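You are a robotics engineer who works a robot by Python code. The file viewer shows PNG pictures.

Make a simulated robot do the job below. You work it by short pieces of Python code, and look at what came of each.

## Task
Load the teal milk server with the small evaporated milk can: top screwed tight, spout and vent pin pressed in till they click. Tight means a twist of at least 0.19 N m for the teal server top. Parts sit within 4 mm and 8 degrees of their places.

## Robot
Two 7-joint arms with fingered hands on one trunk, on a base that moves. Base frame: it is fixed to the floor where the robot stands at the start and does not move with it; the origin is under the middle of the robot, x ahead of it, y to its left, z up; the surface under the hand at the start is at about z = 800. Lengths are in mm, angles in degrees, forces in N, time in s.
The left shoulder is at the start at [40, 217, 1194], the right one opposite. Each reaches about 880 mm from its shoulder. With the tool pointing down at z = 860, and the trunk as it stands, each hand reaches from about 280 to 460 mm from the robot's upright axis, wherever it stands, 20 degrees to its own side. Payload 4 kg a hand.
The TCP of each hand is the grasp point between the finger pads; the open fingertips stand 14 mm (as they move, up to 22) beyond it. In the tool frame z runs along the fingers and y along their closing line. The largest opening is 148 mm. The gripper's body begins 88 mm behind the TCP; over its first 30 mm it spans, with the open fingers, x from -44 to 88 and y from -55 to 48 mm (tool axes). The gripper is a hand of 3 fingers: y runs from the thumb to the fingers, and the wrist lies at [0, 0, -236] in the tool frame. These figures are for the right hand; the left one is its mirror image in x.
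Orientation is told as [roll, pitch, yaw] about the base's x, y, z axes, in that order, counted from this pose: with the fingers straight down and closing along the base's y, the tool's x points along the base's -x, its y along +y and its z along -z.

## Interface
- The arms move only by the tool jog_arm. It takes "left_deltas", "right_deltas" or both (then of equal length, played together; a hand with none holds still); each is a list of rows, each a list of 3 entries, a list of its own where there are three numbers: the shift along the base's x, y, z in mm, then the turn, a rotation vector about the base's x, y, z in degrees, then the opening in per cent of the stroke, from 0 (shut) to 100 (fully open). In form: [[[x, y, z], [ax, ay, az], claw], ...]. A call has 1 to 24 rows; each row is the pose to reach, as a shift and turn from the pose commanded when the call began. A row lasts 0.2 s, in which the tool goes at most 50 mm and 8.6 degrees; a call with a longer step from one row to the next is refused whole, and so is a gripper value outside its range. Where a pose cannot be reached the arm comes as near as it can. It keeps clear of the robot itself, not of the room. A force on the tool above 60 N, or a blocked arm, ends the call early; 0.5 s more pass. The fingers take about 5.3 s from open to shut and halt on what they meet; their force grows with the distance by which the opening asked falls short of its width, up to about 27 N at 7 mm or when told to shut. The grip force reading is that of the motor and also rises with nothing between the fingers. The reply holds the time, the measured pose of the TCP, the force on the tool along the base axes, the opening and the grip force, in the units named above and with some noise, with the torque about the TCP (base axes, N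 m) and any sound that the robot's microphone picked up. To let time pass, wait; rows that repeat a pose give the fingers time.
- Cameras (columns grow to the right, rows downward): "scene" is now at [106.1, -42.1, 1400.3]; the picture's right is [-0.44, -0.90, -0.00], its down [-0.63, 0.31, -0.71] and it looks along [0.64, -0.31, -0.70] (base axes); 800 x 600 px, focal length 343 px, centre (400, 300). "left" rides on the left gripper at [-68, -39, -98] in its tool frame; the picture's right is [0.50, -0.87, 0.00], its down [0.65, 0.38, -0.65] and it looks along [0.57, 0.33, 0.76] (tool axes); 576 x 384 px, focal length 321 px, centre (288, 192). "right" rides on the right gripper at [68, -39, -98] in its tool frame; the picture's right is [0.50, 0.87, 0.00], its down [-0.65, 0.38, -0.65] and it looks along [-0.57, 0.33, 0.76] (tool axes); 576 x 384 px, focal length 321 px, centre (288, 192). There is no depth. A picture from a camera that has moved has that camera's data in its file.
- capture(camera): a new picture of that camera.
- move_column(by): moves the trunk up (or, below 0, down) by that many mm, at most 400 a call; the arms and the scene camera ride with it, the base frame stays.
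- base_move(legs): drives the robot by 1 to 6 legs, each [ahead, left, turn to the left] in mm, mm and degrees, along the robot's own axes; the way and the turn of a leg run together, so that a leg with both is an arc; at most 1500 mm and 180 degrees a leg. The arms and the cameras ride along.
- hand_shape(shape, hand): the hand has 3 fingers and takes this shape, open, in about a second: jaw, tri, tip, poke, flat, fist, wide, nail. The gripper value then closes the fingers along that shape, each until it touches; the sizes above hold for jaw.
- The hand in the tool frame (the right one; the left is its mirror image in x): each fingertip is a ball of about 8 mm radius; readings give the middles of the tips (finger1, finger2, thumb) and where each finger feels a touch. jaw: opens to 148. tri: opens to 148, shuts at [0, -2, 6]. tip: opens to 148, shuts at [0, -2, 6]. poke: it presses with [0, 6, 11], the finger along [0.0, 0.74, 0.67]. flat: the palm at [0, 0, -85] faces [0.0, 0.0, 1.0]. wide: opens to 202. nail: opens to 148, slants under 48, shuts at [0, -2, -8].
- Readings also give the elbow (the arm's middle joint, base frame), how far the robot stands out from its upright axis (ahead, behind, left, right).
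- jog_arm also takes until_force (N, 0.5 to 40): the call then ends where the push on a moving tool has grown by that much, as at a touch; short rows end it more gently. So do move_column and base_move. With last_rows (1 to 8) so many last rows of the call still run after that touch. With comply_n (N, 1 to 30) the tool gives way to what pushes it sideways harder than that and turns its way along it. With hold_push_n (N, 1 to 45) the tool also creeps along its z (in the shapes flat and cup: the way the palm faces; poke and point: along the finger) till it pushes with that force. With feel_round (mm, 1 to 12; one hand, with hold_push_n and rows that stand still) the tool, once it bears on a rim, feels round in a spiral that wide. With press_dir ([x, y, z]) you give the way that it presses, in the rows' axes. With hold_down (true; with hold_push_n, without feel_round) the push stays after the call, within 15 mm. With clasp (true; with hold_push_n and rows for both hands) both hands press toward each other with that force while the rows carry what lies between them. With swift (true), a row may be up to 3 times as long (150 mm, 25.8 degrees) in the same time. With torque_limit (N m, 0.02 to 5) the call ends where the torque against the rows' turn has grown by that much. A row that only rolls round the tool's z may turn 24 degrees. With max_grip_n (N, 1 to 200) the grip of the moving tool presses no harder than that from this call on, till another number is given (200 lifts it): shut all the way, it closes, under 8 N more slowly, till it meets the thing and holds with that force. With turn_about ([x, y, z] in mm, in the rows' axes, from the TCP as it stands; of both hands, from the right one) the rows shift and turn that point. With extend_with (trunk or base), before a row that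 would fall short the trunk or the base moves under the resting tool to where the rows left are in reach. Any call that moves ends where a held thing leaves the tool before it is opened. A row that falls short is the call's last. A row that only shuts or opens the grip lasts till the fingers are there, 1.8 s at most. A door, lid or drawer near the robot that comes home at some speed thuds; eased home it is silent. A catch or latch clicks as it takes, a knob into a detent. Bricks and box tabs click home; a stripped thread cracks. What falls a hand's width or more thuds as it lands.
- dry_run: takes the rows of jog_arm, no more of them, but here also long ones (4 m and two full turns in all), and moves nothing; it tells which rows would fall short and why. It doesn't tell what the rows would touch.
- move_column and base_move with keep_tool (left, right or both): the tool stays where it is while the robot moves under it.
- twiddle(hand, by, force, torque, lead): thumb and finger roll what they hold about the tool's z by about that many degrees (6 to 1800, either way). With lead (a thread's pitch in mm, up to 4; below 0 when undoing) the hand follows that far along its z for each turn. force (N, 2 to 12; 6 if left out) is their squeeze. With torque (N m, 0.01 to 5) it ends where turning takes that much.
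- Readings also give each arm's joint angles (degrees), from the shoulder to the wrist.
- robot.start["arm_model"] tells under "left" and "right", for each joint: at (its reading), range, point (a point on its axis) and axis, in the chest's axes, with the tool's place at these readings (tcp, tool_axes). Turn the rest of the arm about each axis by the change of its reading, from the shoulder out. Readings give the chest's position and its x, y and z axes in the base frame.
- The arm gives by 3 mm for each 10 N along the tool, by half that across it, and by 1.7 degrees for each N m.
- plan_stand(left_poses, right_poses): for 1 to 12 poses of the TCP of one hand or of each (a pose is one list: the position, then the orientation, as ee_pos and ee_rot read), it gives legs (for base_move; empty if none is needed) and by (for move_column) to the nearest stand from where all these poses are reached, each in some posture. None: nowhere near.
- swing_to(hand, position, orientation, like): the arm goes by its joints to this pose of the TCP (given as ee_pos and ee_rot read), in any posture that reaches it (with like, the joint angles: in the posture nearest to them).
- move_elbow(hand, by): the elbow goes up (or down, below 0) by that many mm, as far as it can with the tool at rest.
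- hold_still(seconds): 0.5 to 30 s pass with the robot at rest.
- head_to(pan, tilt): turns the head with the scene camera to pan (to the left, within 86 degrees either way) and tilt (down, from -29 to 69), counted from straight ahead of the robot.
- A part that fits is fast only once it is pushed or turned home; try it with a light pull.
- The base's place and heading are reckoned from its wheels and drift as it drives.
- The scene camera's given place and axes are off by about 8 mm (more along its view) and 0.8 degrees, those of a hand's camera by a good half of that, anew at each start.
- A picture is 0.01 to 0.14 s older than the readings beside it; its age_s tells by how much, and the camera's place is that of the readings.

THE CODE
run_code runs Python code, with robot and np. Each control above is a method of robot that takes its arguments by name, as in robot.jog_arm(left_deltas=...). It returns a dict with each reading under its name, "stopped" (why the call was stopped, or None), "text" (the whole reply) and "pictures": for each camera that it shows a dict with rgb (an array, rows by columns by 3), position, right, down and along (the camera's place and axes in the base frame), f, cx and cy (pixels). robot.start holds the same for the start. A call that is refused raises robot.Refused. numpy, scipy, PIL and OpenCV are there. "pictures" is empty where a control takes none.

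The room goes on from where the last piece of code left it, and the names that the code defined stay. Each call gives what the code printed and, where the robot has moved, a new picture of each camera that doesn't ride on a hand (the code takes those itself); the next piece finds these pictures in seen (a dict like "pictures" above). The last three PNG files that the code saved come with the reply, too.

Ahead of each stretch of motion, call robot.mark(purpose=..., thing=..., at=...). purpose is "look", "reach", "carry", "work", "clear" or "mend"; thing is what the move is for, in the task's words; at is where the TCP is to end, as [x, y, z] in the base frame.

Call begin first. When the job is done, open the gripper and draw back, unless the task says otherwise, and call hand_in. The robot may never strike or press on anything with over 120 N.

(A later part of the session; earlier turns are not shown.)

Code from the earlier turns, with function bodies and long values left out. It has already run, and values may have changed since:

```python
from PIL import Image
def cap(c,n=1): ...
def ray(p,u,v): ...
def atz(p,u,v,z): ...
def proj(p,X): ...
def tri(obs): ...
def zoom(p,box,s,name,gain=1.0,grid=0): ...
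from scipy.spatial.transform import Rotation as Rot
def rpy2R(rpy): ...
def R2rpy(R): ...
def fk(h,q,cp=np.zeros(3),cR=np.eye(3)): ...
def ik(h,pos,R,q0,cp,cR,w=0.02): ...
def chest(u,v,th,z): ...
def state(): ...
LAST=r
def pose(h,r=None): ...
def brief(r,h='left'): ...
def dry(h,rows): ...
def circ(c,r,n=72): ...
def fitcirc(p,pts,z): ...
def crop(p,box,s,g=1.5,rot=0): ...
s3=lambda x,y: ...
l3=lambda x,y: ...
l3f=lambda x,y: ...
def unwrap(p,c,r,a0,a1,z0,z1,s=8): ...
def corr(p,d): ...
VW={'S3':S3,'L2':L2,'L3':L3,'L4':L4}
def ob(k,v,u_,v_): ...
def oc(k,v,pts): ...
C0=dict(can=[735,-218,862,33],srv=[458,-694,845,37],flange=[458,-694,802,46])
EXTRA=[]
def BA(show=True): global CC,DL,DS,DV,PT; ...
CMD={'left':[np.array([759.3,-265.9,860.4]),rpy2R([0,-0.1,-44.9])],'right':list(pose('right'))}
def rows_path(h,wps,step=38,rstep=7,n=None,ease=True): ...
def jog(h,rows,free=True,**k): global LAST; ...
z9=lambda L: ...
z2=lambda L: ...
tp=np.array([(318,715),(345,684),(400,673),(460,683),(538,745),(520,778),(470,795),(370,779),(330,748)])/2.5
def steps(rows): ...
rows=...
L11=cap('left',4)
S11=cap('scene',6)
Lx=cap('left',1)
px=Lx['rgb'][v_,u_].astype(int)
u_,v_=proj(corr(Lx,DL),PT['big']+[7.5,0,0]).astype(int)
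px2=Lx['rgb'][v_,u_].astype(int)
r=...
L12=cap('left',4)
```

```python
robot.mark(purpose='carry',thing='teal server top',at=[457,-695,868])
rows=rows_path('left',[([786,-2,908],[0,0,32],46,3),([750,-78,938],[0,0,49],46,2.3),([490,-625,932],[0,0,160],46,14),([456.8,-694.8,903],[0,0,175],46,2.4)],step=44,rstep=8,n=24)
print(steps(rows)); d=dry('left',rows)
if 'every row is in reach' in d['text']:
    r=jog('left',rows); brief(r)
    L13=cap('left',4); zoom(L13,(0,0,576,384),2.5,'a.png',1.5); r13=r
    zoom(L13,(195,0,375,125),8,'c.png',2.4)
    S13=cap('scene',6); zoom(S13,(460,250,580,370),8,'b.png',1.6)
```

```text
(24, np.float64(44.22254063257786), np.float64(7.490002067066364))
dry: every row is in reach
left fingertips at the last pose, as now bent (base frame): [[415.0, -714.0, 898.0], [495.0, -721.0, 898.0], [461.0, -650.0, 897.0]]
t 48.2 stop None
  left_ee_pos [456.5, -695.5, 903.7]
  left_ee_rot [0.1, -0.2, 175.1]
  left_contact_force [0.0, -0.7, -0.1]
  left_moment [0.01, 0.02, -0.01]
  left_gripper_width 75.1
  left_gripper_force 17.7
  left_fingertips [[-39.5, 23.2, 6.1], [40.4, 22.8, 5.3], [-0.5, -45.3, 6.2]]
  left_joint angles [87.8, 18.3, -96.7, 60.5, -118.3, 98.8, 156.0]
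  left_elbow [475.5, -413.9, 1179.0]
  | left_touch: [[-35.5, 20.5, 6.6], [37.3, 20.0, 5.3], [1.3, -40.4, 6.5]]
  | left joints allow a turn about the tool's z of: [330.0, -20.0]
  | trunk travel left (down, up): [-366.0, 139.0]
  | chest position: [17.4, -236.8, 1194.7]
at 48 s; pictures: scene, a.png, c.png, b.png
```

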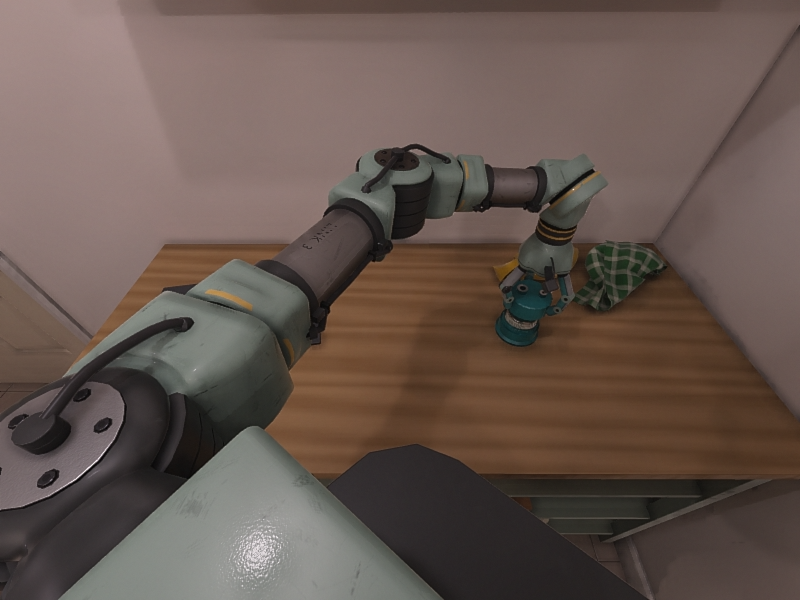

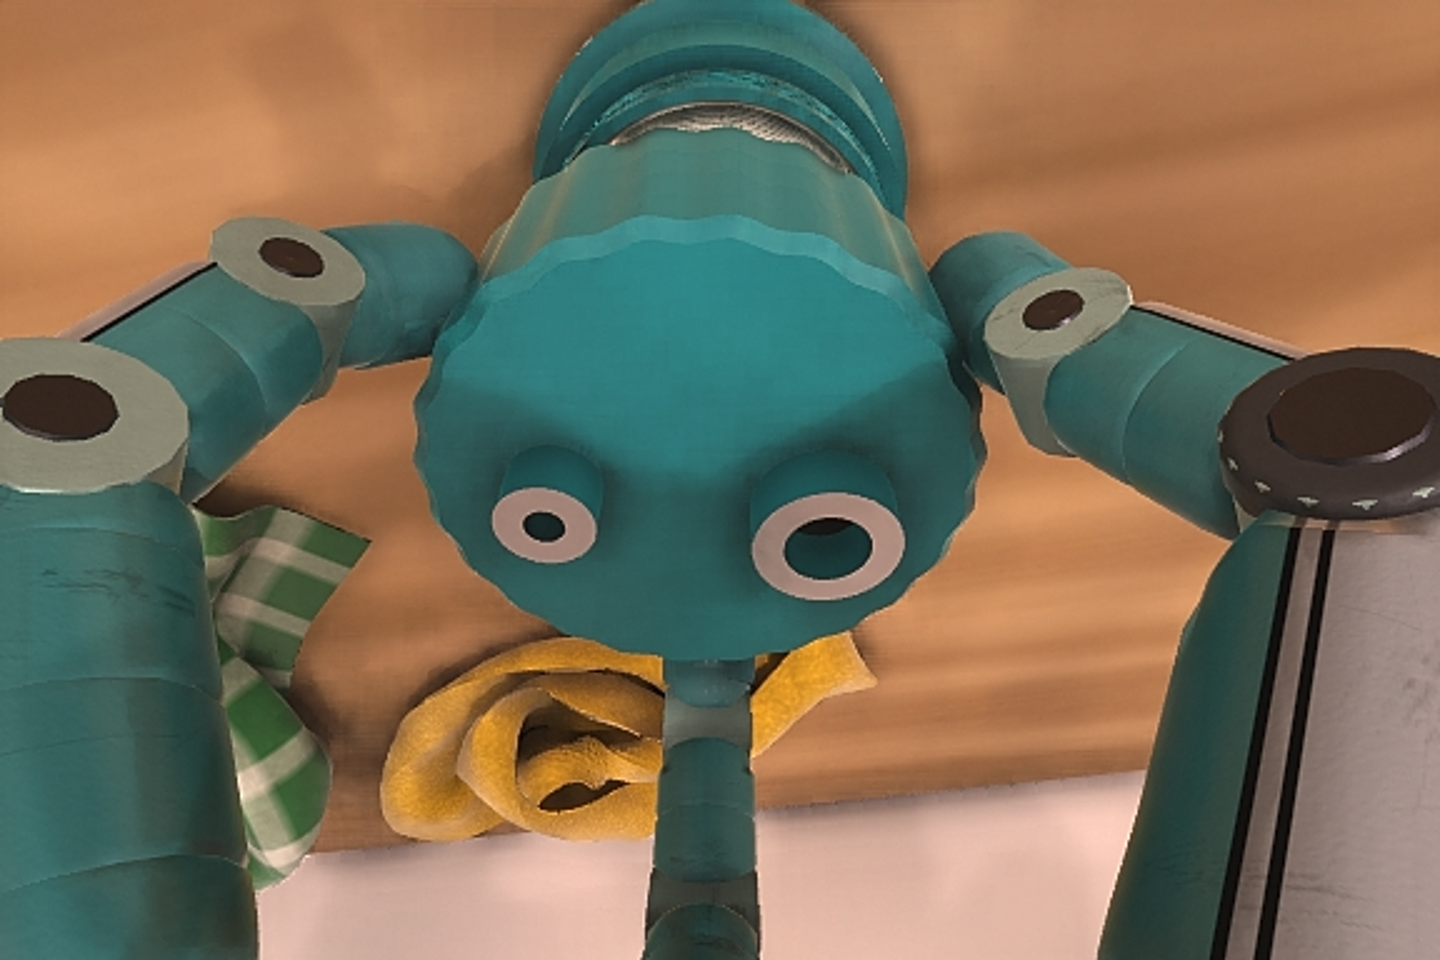

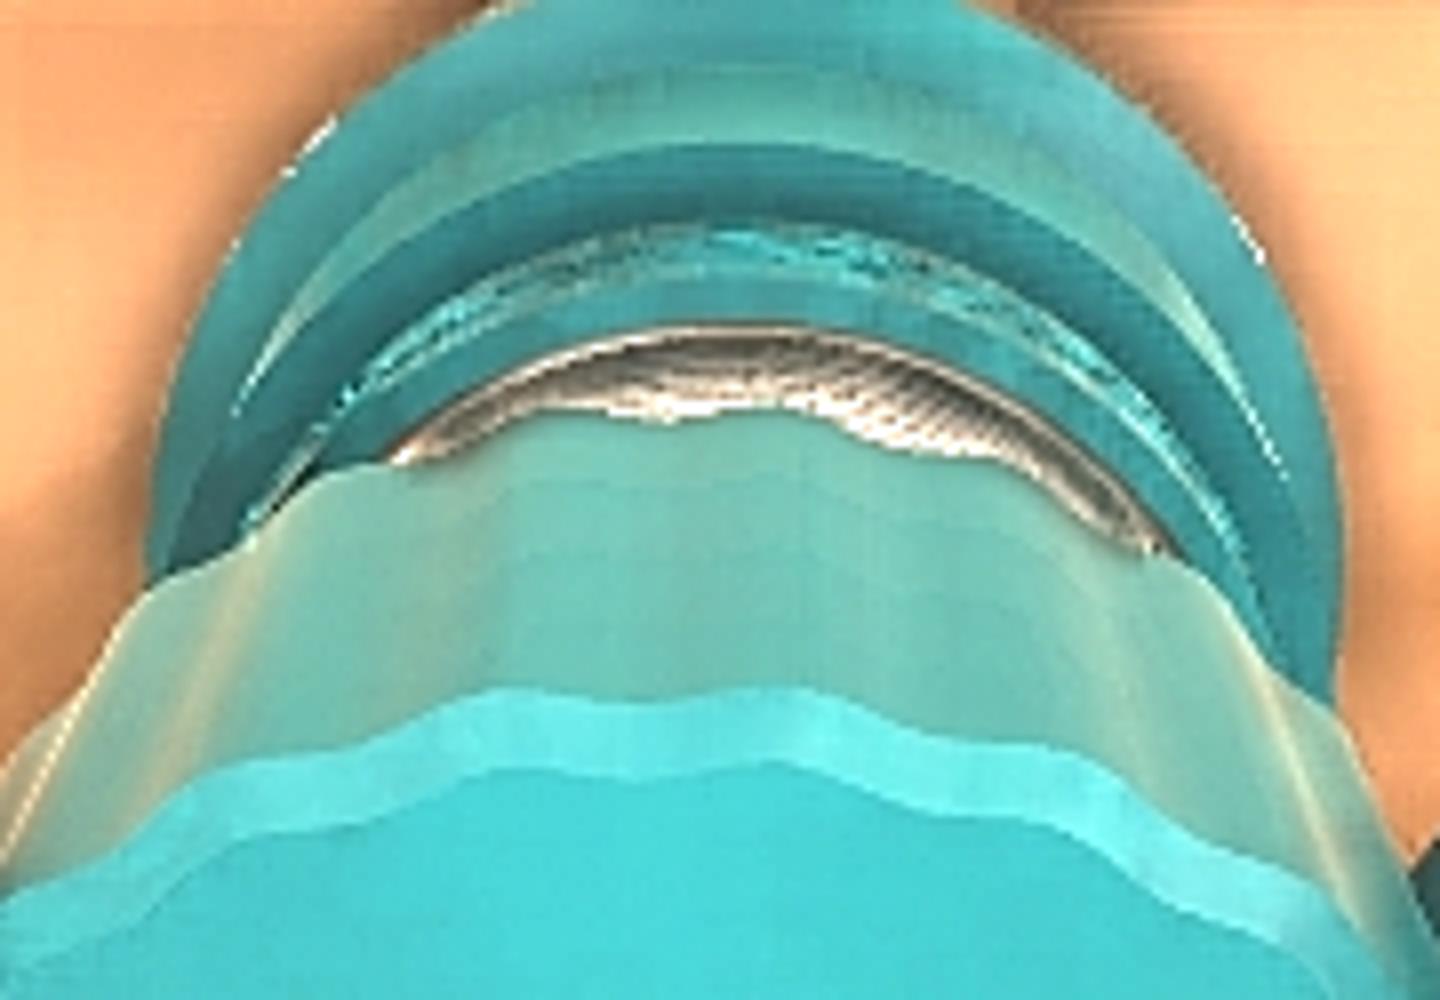

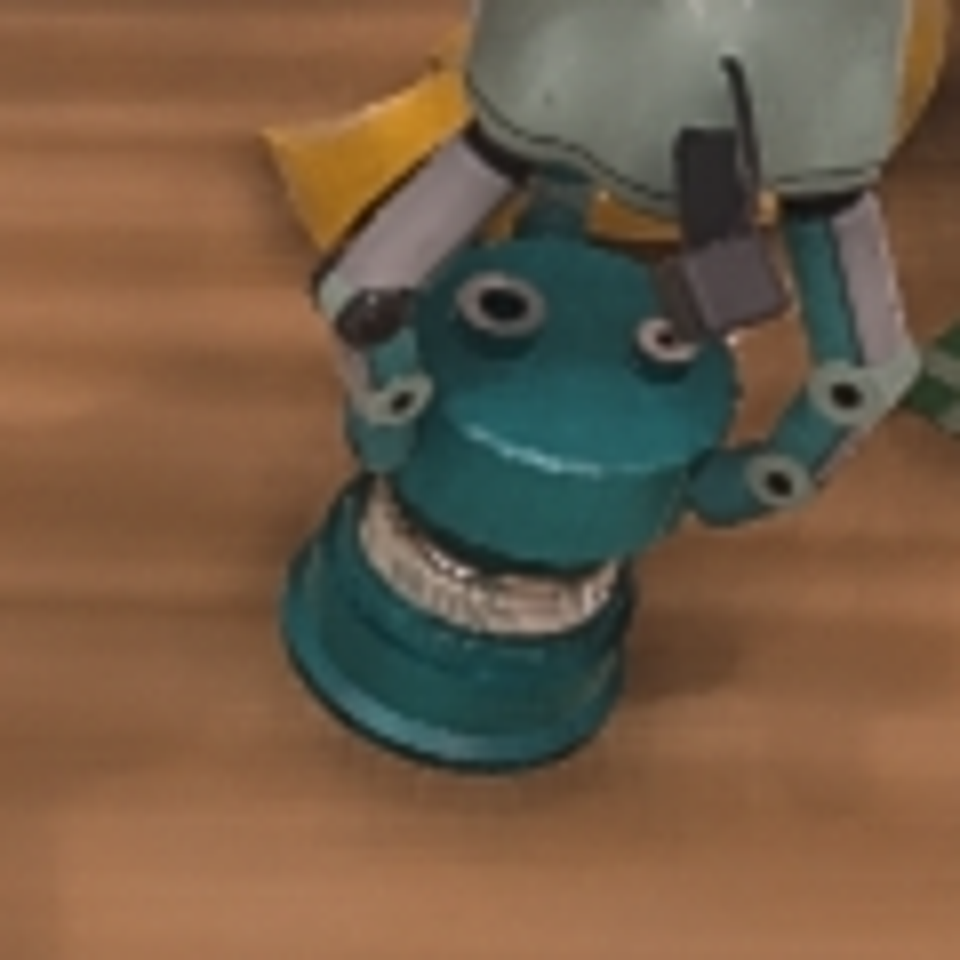

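```python
VW['L13']=L13;VW['S13']=S13
z13=lambda L:np.array([195,0])+np.array(L)/8
oc('shl','L13',z13([(240,410),(330,305),(480,200),(620,152),(750,141),(900,158),(1060,225),(1190,335),(1285,480)]))
oc('mouth','L13',z13([(400,447),(500,375),(620,331),(750,319),(880,335),(1020,395),(1130,495)]))
oc('flange','L13',z13([(147,520),(180,350),(290,165),(440,38),(1100,58),(1255,250),(1335,450),(1346,600)]))
oc('flange','S13',np.array([460,250])+np.array([(281,612),(300,674),(360,734),(430,765),(500,773),(570,750),(618,692)])/8)
oc('top2','L13',np.array([(416,430),(440,335),(500,273),(600,229),(685,216),(790,232),(880,272),(955,345),(982,440),(960,525),(890,606),(790,650),(700,659),(600,643),(510,605),(440,530)])/2.5);C0['top2']=[457,-695,910,41]
ob('big2','L13',827.5/2.5,549/2.5);ob('small2','L13',543.5/2.5,526/2.5);ob('big2','S13',460+502/8,250+303/8);ob('small2','S13',460+668/8,250+340/8)
EXTRA.append(lambda dl,cam,pt,cc:np.r_[(cc['top2'][3]-cc['top'][3])/.2,(cc['top2'][2]-cc['top'][2]-71.7)/.6,(pt['big2'][2]-pt['big'][2]-71.7)/.6,(pt['small2'][2]-pt['small'][2]-71.7)/.6])
BA()
print(fitcirc(corr(corr(L13,DL),DV['L13']),z13([(150,590),(240,545),(330,472),(430,457),(560,408),(670,424),(780,406),(900,452),(1010,465),(1110,540),(1200,580),(1280,675)]),875.7))
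```

```text
rms 0.7390203994143837 DL [ 2.45  1.19  1.02  0.53 -0.06 -0.47] [0.56 2.25 2.63 0.14 0.14 0.15] DS [-2.62 -0.6  -1.83 -0.62  0.47  0.69]
spout [ 649.14 -202.72  858.61] [0.5  0.58 3.43]
pin [ 639.1  -252.35  832.56] [0.56 0.55 3.45]
hFR [ 615.26 -267.38  818.17] [0.64 0.58 3.48]
hBR [ 654.42 -275.46  818.77] [0.56 0.56 3.48]
hBL [ 672.55 -187.48  818.43] [0.5  0.66 3.49]
hFL [ 633.25 -179.91  818.94] [0.62 1.15 3.67]
big [786.31 -14.91 849.4 ] [0.71 0.6  3.44]
small [790.12  24.21 849.44] [0.79 0.67 3.46]
matBR [ 814.57 -331.45  799.99] [2.56 1.16 4.9 ]
matFR [ 576.53 -284.52  804.33] [1.56 0.77 3.82]
matBL [886.63  39.44 804.72] [1.71 3.03 4.  ]
matFL [652.19  87.5  804.51] [1.53 1.35 3.74]
big2 [ 468.9  -683.87  921.15] [1.02 0.64 3.49]
small2 [ 442.93 -714.25  921.13] [0.84 0.98 3.51]
can [ 731.74 -220.22  863.27   32.7 ] [0.44 0.58 3.45 0.19]
srv [ 456.34 -694.46  842.29   37.06] [0.44 0.48 3.59 0.23]
flange [ 456.54 -694.89  799.12   46.86] [0.58 0.58 3.67 0.37]
can2 [ 758.35 -267.07  863.23   32.77] [0.5  0.64 3.45 0.21]
mouth [ 456.26 -694.38  842.9    34.26] [0.44 0.47 3.59 0.22]
shl [ 456.47 -694.57  830.15   41.25] [0.45 0.49 3.69 0.29]
floor [ 456.32 -694.31  800.58   34.14] [0.48 0.52 3.77 0.3 ]
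hb [ 459.43 -693.52  865.04   32.65] [0.51 0.54 3.68 0.25]
ht [ 459.6  -693.3   922.07   32.51] [0.39 0.48 3.46 0.26]
top [788.06   3.3  838.72  41.17] [0.74 0.61 3.45 0.25]
top2 [ 455.85 -697.53  911.46   41.33] [0.8  0.7  3.58 0.36]
(array([ 457.73, -698.95,   42.81]), array([ 0.28, -0.51,  0.48, -0.46,  0.46, -0.59,  0.5 , -0.5 ,  0.56,
       -0.43,  0.44, -0.22]))
at 48 s; pictures: none, as the robot has not moved
```

```python
print(DV['L13'],CMD['left'][0])
rows=rows_path('left',[([456.4,-692.7,893],[0,0,175],46),([456.4,-692.7,859],[0,0,175],46)],step=4)
r=jog('left',rows,until_force=4); brief(r)
L14=cap('left',3); zoom(L14,(0,0,576,384),2.5,'a.png',1.5); r14=r
S14=cap('scene',6); zoom(S14,(460,250,580,370),8,'b.png',1.6)
```

```text
[ 0.26  0.05  1.84 -0.01  0.03  0.01] [ 456.7  -695.04  903.25]
t 51.1 stop None
  left_ee_pos [455.5, -693.9, 862.7]
  left_ee_rot [0.2, -0.1, 175.1]
  left_contact_force [0.7, -1.6, 2.3]
  left_moment [0.08, -0.06, -0.02]
  left_gripper_width 75.1
  left_gripper_force 18.1
  left_fingertips [[-39.5, 23.2, 6.1], [40.1, 21.4, 4.8], [-0.5, -45.3, 6.2]]
  left_joint angles [83.6, 17.8, -96.5, 59.1, -119.5, 94.8, 157.3]
  left_elbow [480.0, -416.3, 1151.0]
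  | left_touch: [[-34.8, 19.9, 5.5], [36.7, 19.7, 5.2], [0.7, -40.1, 6.5]]
  | left joints allow a turn about the tool's z of: [330.0, -20.0]
  | trunk travel left (down, up): [-366.0, 139.0]
  | chest position: [17.2, -237.0, 1194.7]
at 51 s; pictures: scene, a.png, b.png
```

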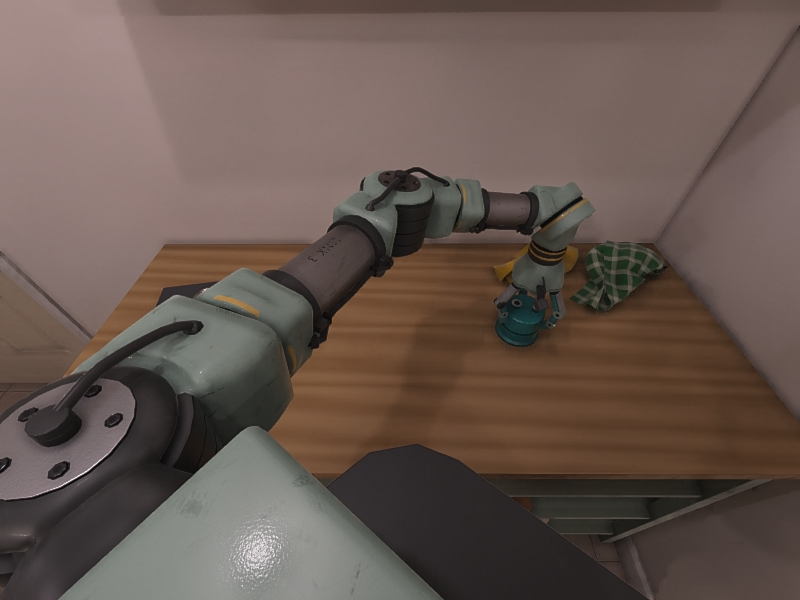

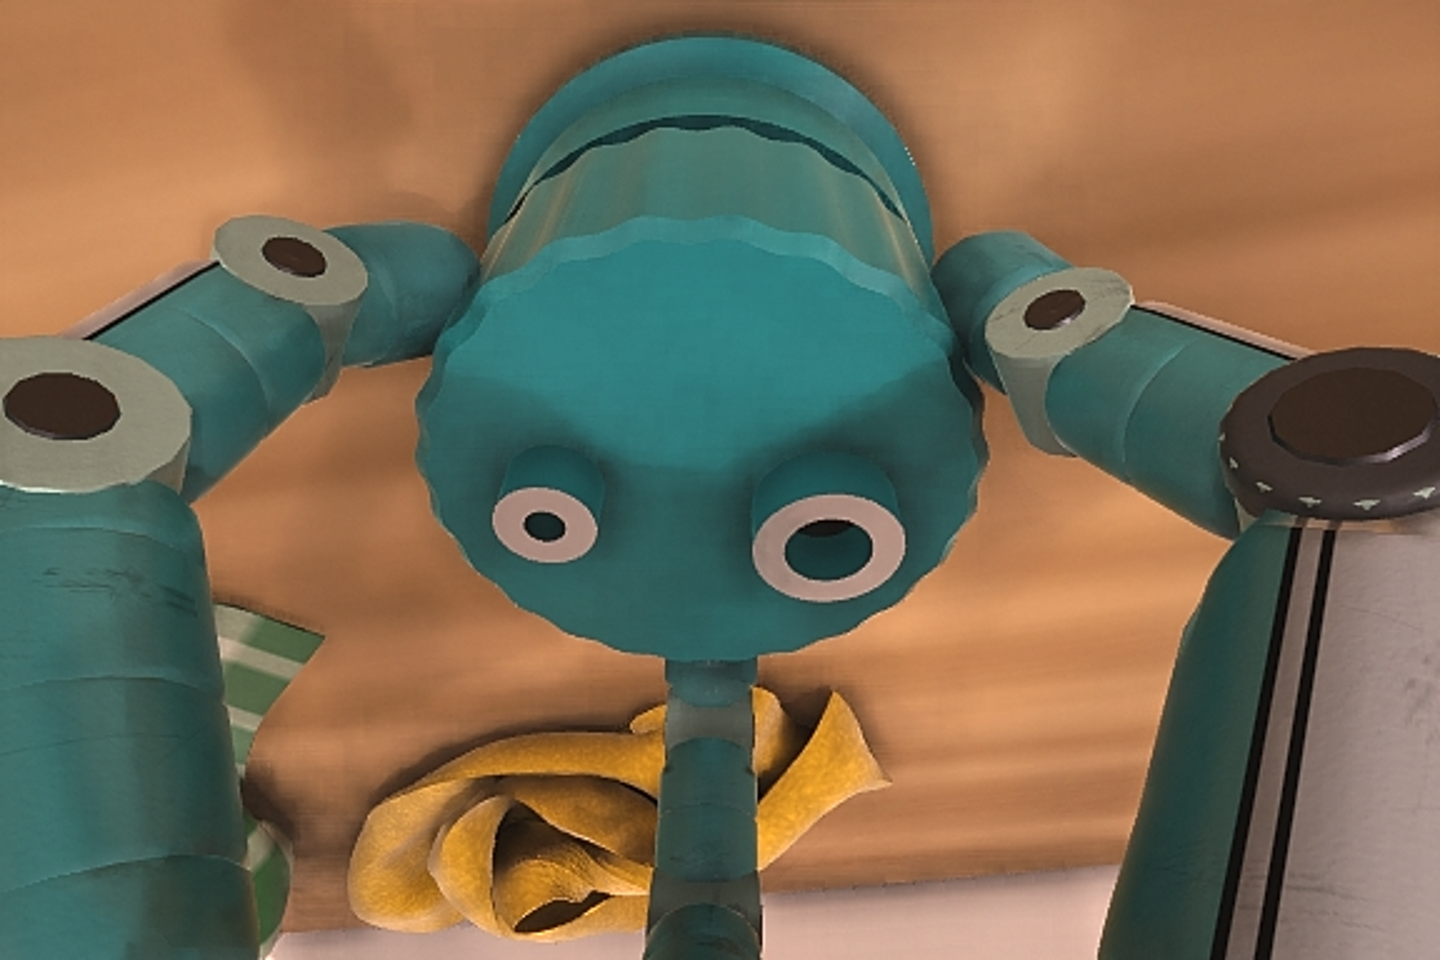

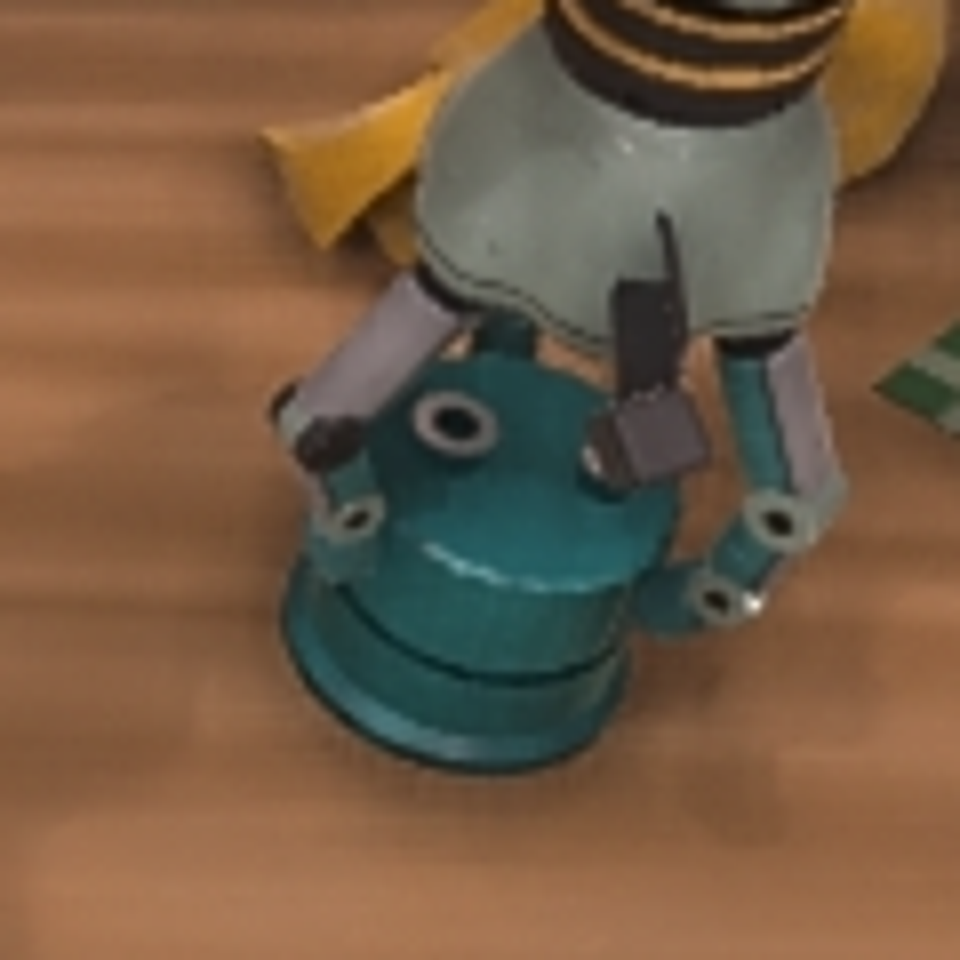

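```python
robot.mark(purpose='work',thing='teal server top',at=[456,-694,859])
rows=[[[0,-min(1.0,0.15*(i+1)),0],[0,0,-8.0*(i+1)],46] for i in range(24)]
r=jog('left',rows,hold_push_n=8,torque_limit=0.12); brief(r)
L15=cap('left',3); zoom(L15,(0,0,576,384),2.5,'a.png',1.5); r15=r
S15=cap('scene',6); zoom(S15,(460,250,580,370),8,'b.png',1.6)
```

```text
t 56.5 stop None
  left_ee_pos [454.8, -695.5, 860.7]
  left_ee_rot [-0.1, -0.4, -16.7]
  left_contact_force [1.2, 0.0, 8.0]
  left_moment [-0.06, 0.11, 0.04]
  left_gripper_width 75.1
  left_gripper_force 18.4
  left_fingertips [[-39.0, 22.4, 6.4], [40.1, 21.4, 4.8], [-0.5, -45.3, 6.2]]
  left_joint angles [89.3, 15.7, -111.0, 57.9, -103.9, 84.9, -31.8]
  left_elbow [468.3, -425.2, 1182.1]
  | left_touch: [[-35.0, 20.0, 5.5], [37.6, 18.4, 5.7], [0.7, -41.2, 6.5]]
  | left joints allow a turn about the tool's z of: [140.0, -210.0]
  | trunk travel left (down, up): [-366.0, 139.0]
  | chest position: [15.2, -237.0, 1195.1]
at 56 s; pictures: scene, a.png, b.png
```

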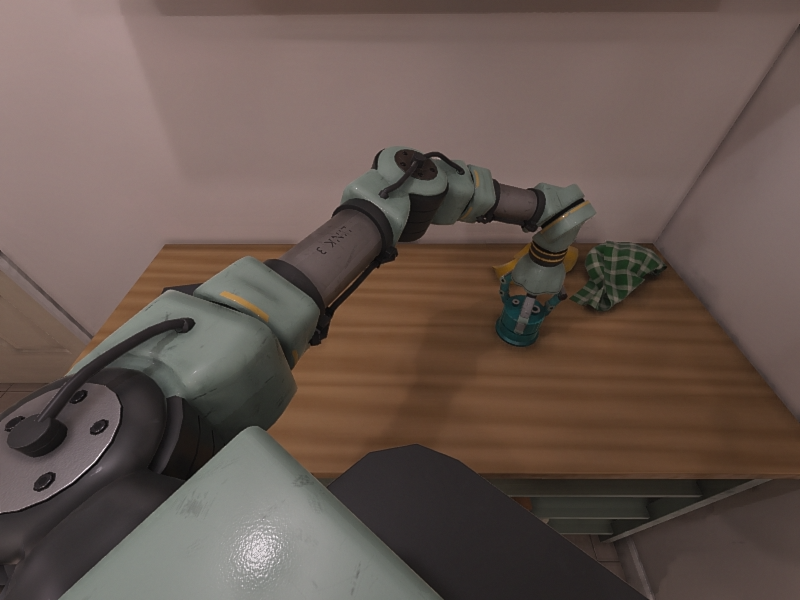

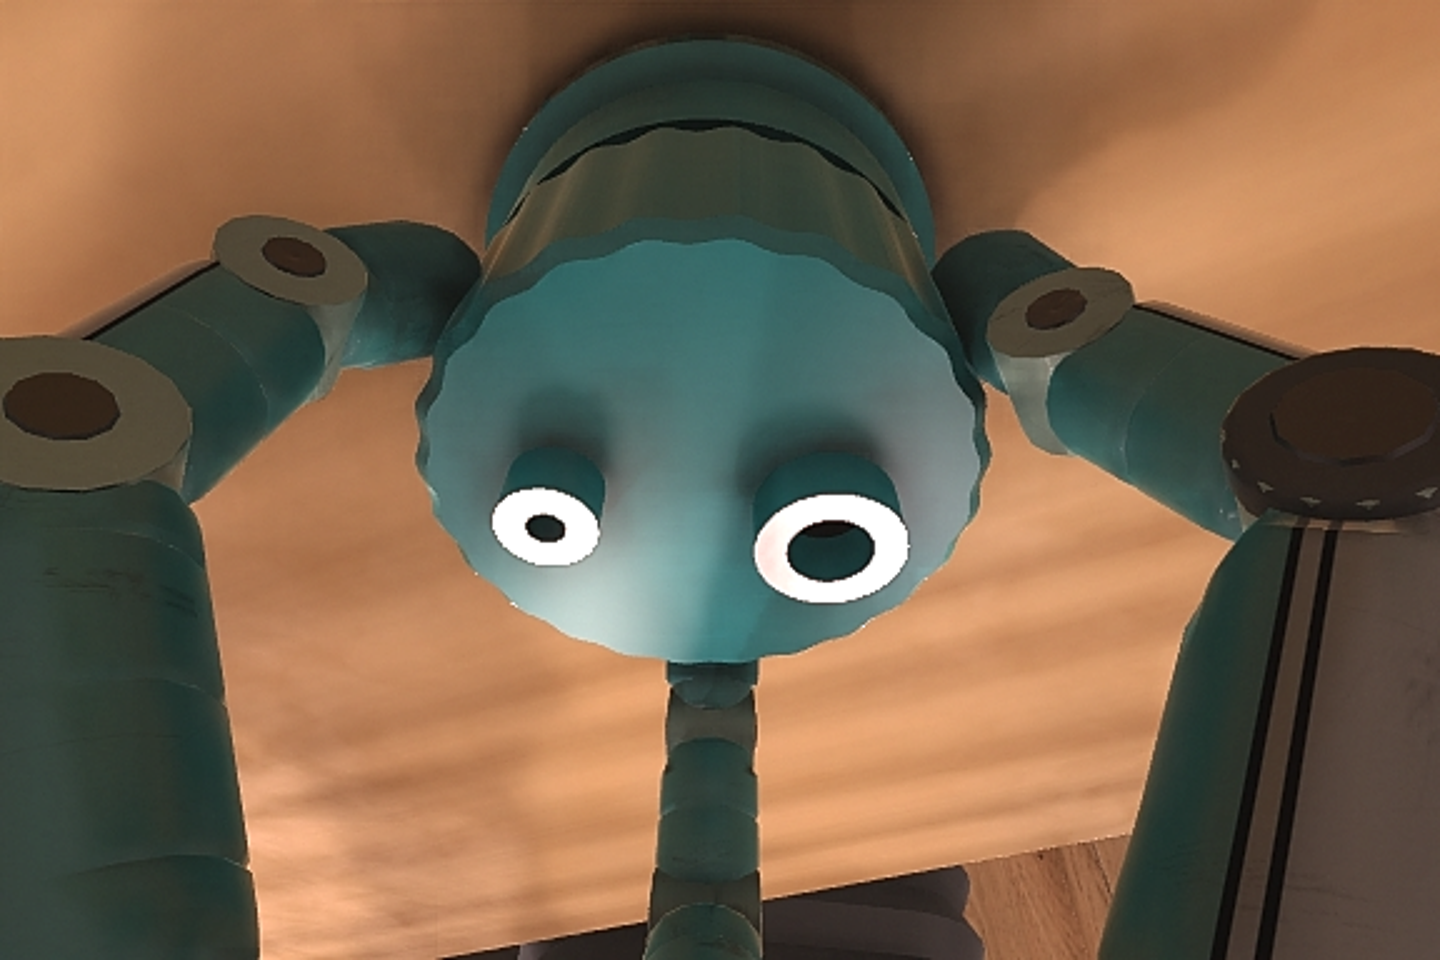

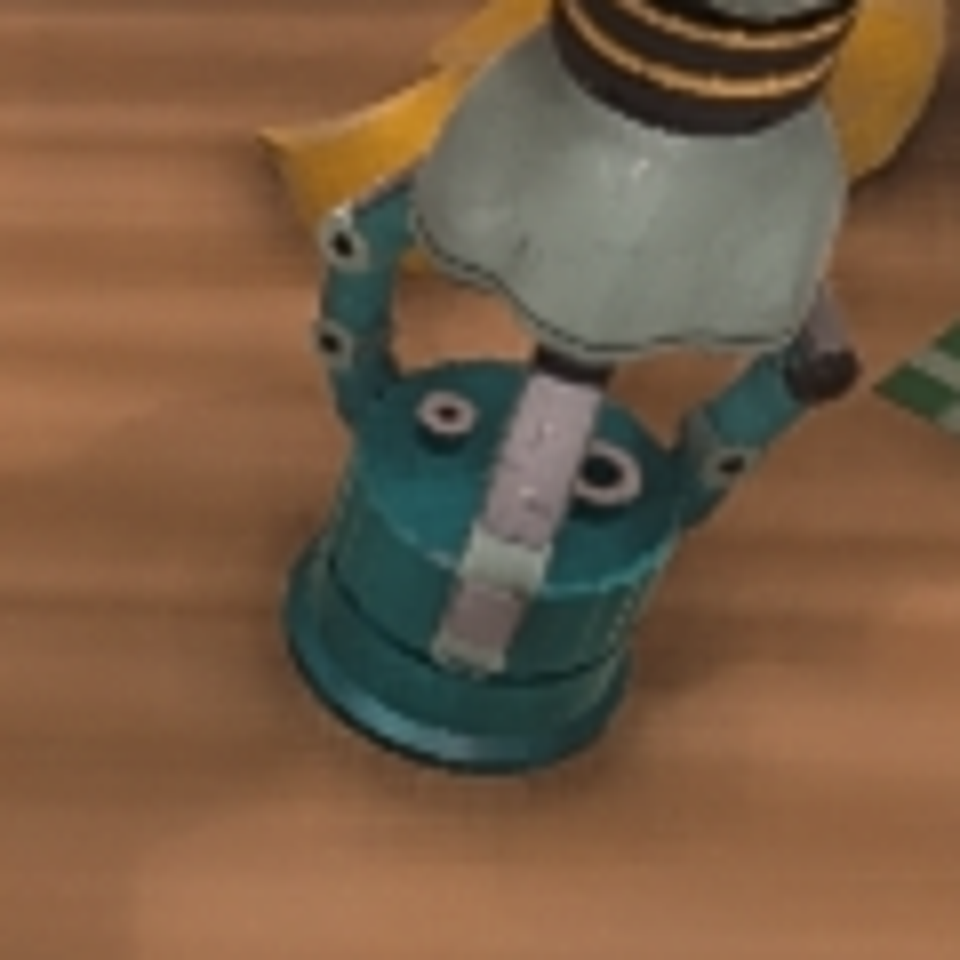

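```python
rows=[[[min(0.6,0.15*(i+1)),0,0],[0,0,-8.0*(i+1)],46] for i in range(16)]
r=jog('left',rows,hold_push_n=8,torque_limit=0.12); brief(r)
L16=cap('left',3); zoom(L16,(0,0,576,384),2.5,'a.png',1.5); r16=r
S16=cap('scene',6); zoom(S16,(460,250,580,370),8,'b.png',1.6)
W=Image.new('RGB',(1200,1080))
for i,p in enumerate([L14,L15,L16]): W.paste(crop(p,(230,35,330,65),12,2.0),(0,360*i))
W.save('c.png')
```

```text
t 60.3 stop None
  left_ee_pos [454.2, -694.9, 859.1]
  left_ee_rot [-0.2, -0.1, -144.6]
  left_contact_force [-0.8, 1.9, 7.9]
  left_moment [0.14, 0.05, 0.02]
  left_gripper_width 75.3
  left_gripper_force 18.2
  left_fingertips [[-40.1, 22.1, 5.0], [40.1, 21.4, 4.8], [0.1, -46.2, 6.1]]
  left_joint angles [91.2, 14.9, -116.2, 57.7, -97.7, 81.5, -159.4]
  left_elbow [466.5, -427.5, 1191.1]
  | left_touch: [[-34.9, 19.3, 4.4], [35.3, 18.5, 5.2], [1.1, -40.5, 6.1]]
  | left joints allow a turn about the tool's z of: [10.0, -340.0]
  | trunk travel left (down, up): [-366.0, 139.0]
  | chest position: [15.1, -237.2, 1195.1]
at 60 s; pictures: scene, a.png, b.png, c.png
```

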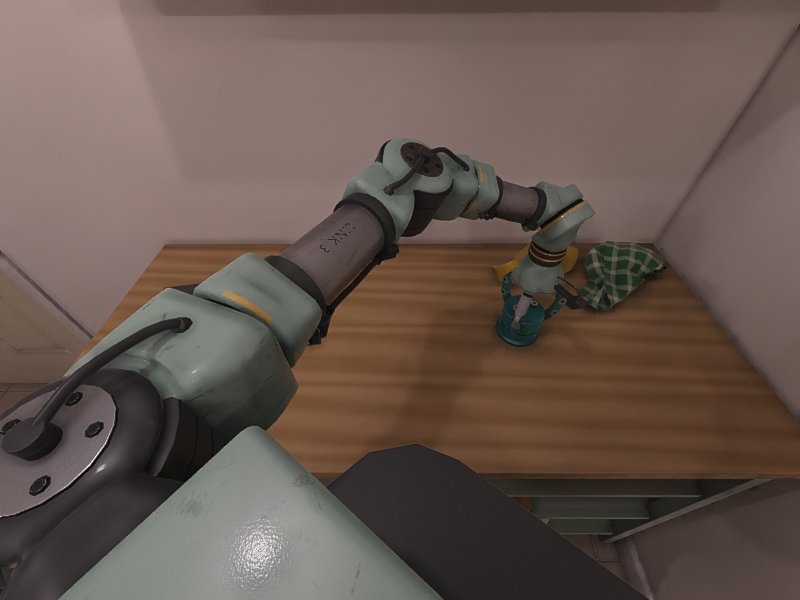

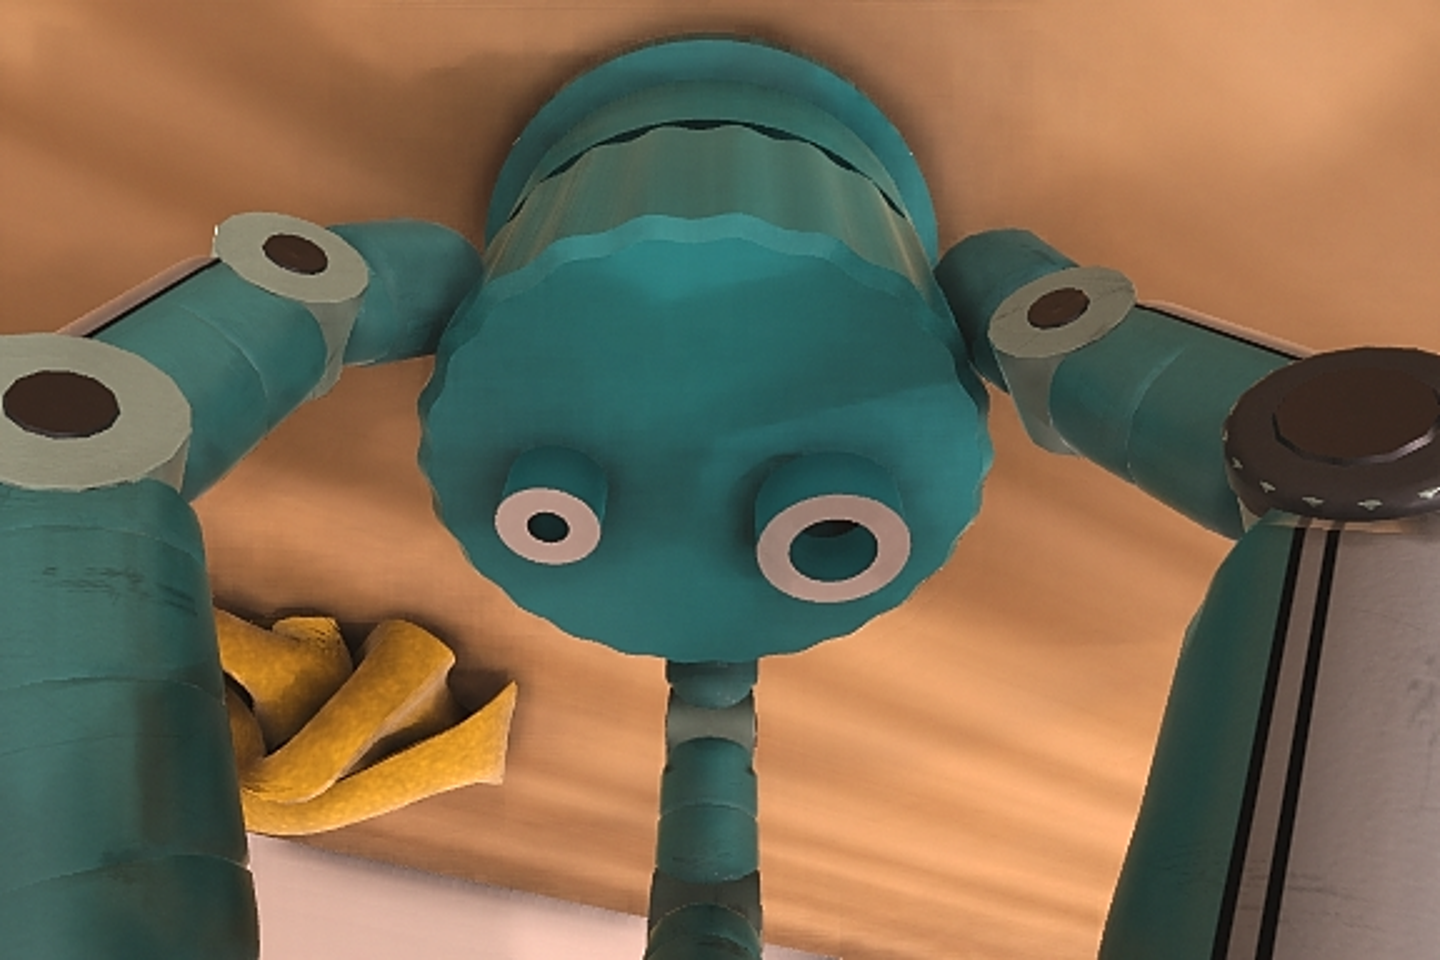

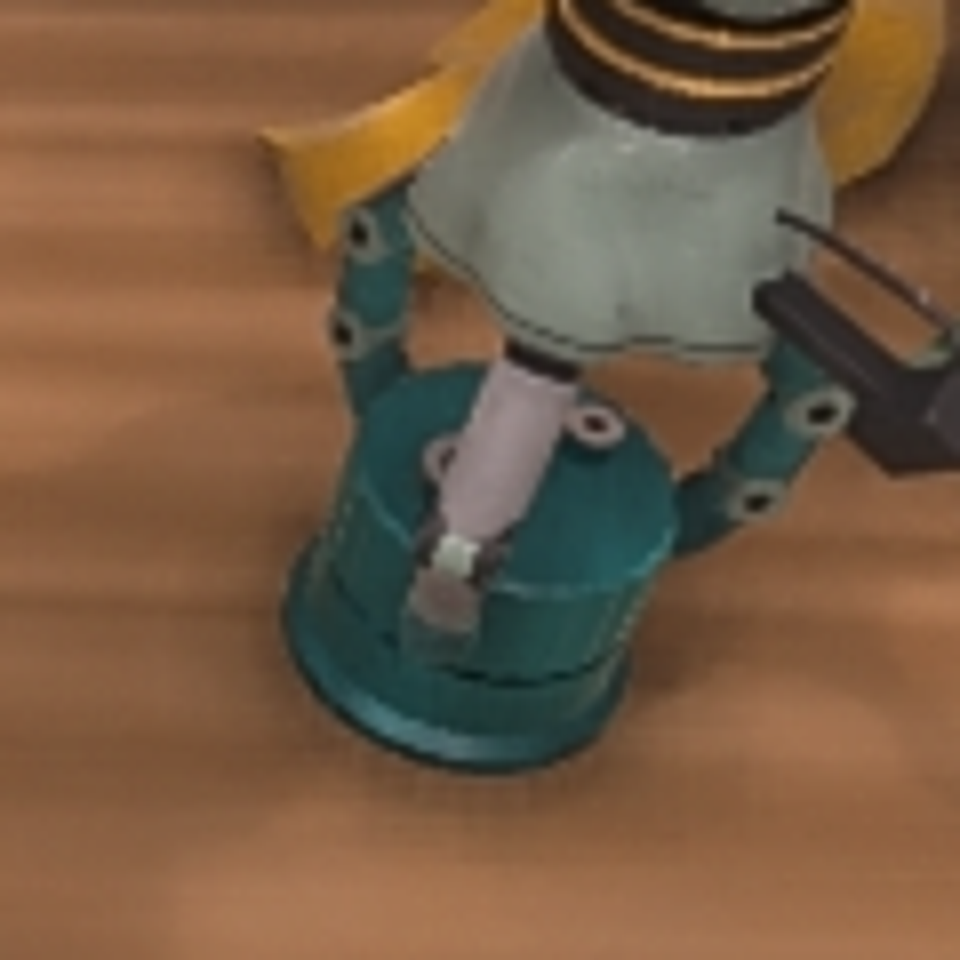

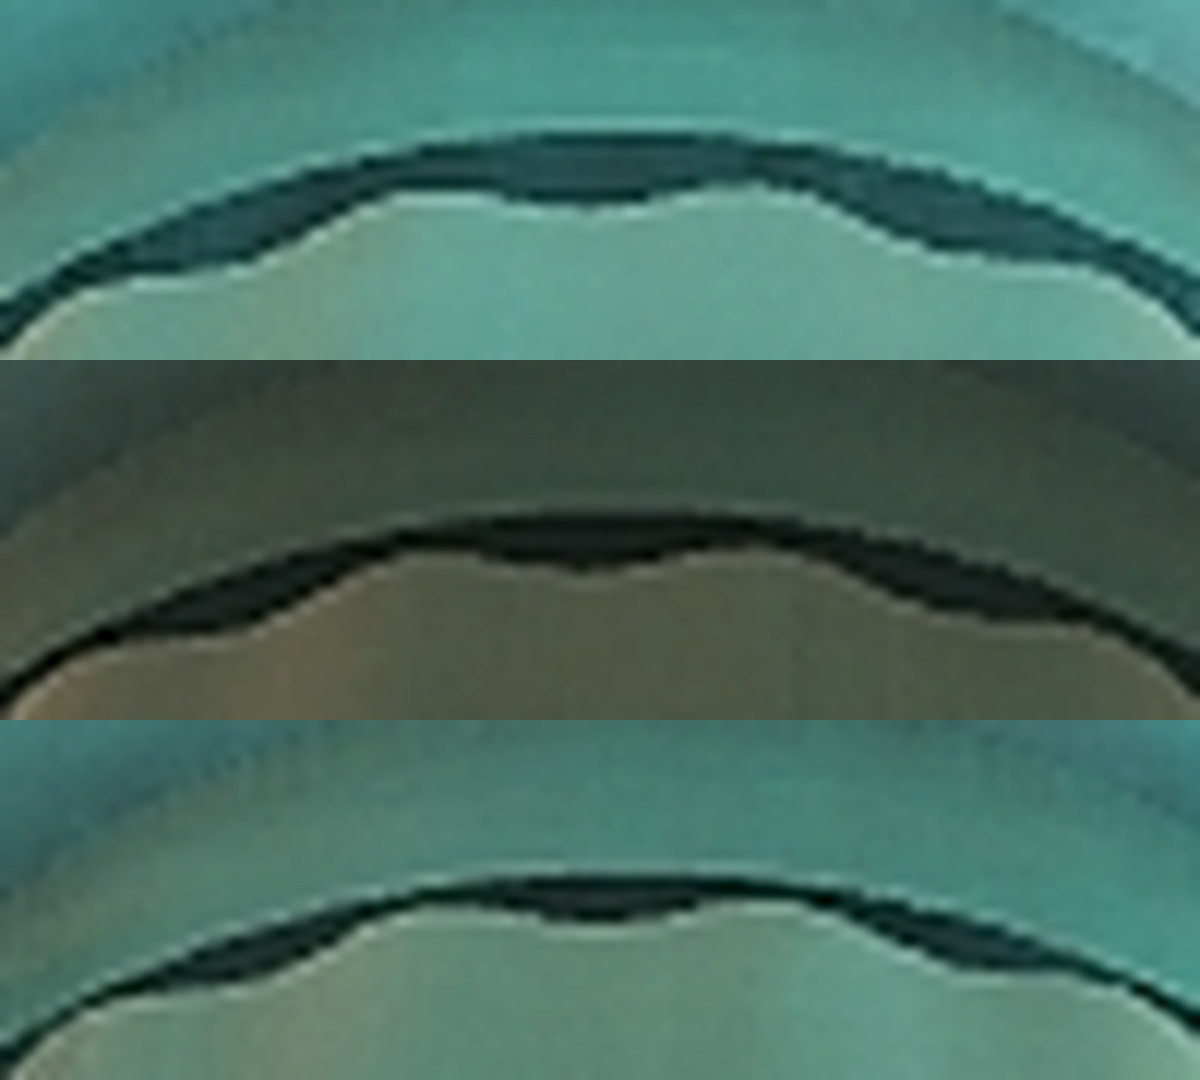

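```python
d0=[0,0.4,2.5]
ang=np.cumsum([10]+[20]*14+[10])
rows=[[d0,[0,0,0],46],[d0,[0,0,0],66]]+[[d0,[0,0,float(a)],66] for a in ang]
r=jog('left',rows); brief(r)
r=jog('left',[[[0,0,0],[0,0,0],46]]); brief(r)
L17=cap('left',3); zoom(L17,(0,0,576,384),2.5,'a.png',1.5); r17=r
```

```text
t 66.0 stop None
  left_ee_pos [456.3, -691.7, 857.2]
  left_ee_rot [0.1, -0.2, 155.0]
  left_contact_force [-0.5, 0.5, -1.2]
  left_moment [-0.01, 0.01, -0.02]
  left_gripper_width 94.8
  left_gripper_force 0.0
  left_fingertips [[-49.0, 28.6, 6.2], [49.2, 28.2, 5.1], [0.6, -57.4, 5.9]]
  left_joint angles [84.9, 17.6, -100.8, 58.5, -114.8, 91.6, 137.9]
  left_elbow [474.2, -413.9, 1156.5]
  | left joints allow a turn about the tool's z of: [310.0, -40.0]
  | trunk travel left (down, up): [-366.0, 139.0]
  | chest position: [16.9, -236.4, 1194.4]
t 66.9 stop None
  left_ee_pos [456.2, -692.0, 856.8]
  left_ee_rot [0.1, -0.2, 155.0]
  left_contact_force [0.6, -0.8, -0.1]
  left_moment [0.02, -0.04, 0.0]
  left_gripper_width 74.7
  left_gripper_force 18.1
  left_fingertips [[-41.0, 21.8, 5.9], [39.7, 22.4, 5.2], [-0.5, -44.3, 5.0]]
  left_joint angles [84.8, 17.5, -100.8, 58.5, -114.8, 91.6, 137.9]
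  left_elbow [475.0, -411.3, 1157.2]
  | left_mean force: [-0.03, -0.49, 0.01]
  | left_touch: [[-35.0, 19.6, 4.7], [36.0, 20.4, 5.4], [0.1, -38.7, 4.4]]
  | right_mean force: [0.21, -0.03, 0.17]
  | left joints allow a turn about the tool's z of: [310.0, -40.0]
  | trunk travel left (down, up): [-366.0, 139.0]
  | chest position: [17.0, -236.7, 1194.4]
at 67 s; pictures: scene, a.png
```

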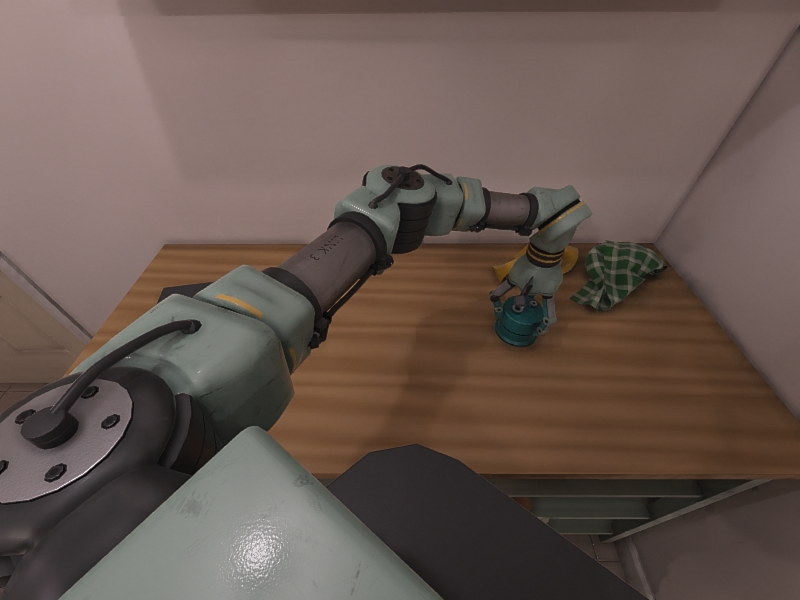

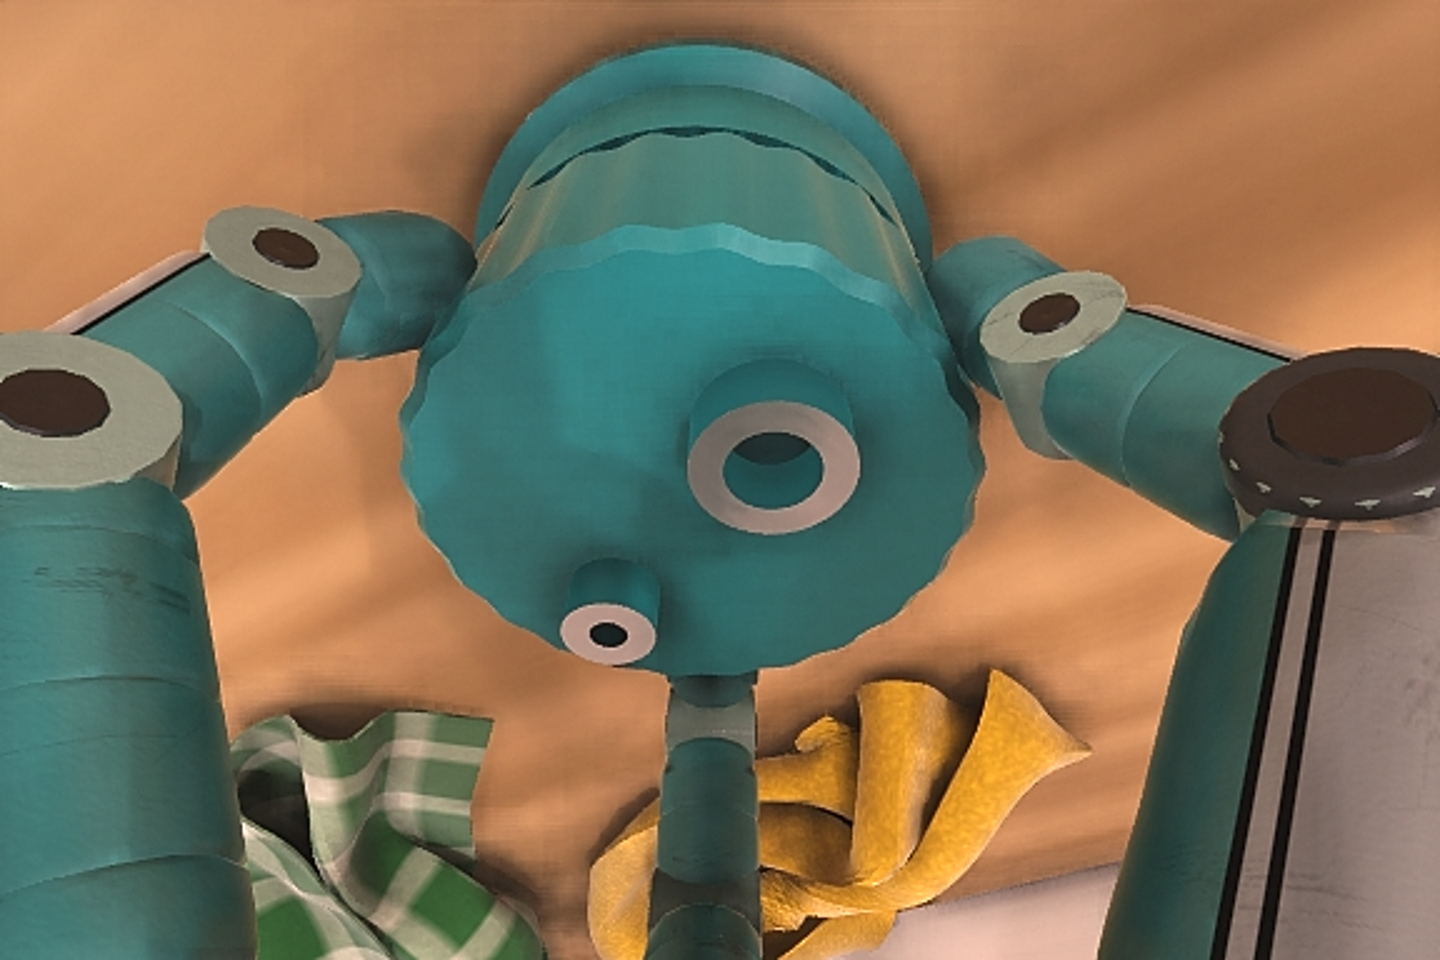

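```python
rows=[[[min(1.5,0.4*(i+1)),min(0.6,0.15*(i+1)),0],[0,0,-6.0*(i+1)],46] for i in range(24)]
r=jog('left',rows,hold_push_n=12,torque_limit=0.14,turn_about=[-1,-0.8,0]); brief(r)
L18=cap('left',3); zoom(L18,(0,0,576,384),2.5,'a.png',1.5); r18=r
W=Image.new('RGB',(1200,720))
for i,p in enumerate([L17,L18]): W.paste(crop(p,(230,38,330,68),12,2.0),(0,360*i))
W.save('c.png')
```

```text
t 72.3 stop None
  left_ee_pos [456.1, -695.0, 854.7]
  left_ee_rot [-0.2, -0.4, 11.0]
  left_contact_force [-3.0, -2.1, 12.4]
  left_moment [-0.03, 0.11, 0.09]
  left_gripper_width 74.5
  left_gripper_force 17.6
  left_fingertips [[-40.3, 23.5, 5.2], [39.5, 22.8, 5.2], [-0.6, -43.0, 5.5]]
  left_joint angles [88.5, 15.5, -110.8, 57.0, -104.2, 84.7, -4.3]
  left_elbow [466.6, -427.6, 1175.8]
  | left_touch: [[-36.2, 20.6, 5.6], [35.6, 21.1, 5.0], [0.1, -38.4, 5.3]]
  | left joints allow a turn about the tool's z of: [160.0, -180.0]
  | trunk travel left (down, up): [-366.0, 139.0]
  | chest position: [14.8, -236.6, 1194.3]
at 72 s; pictures: scene, a.png, c.png
```

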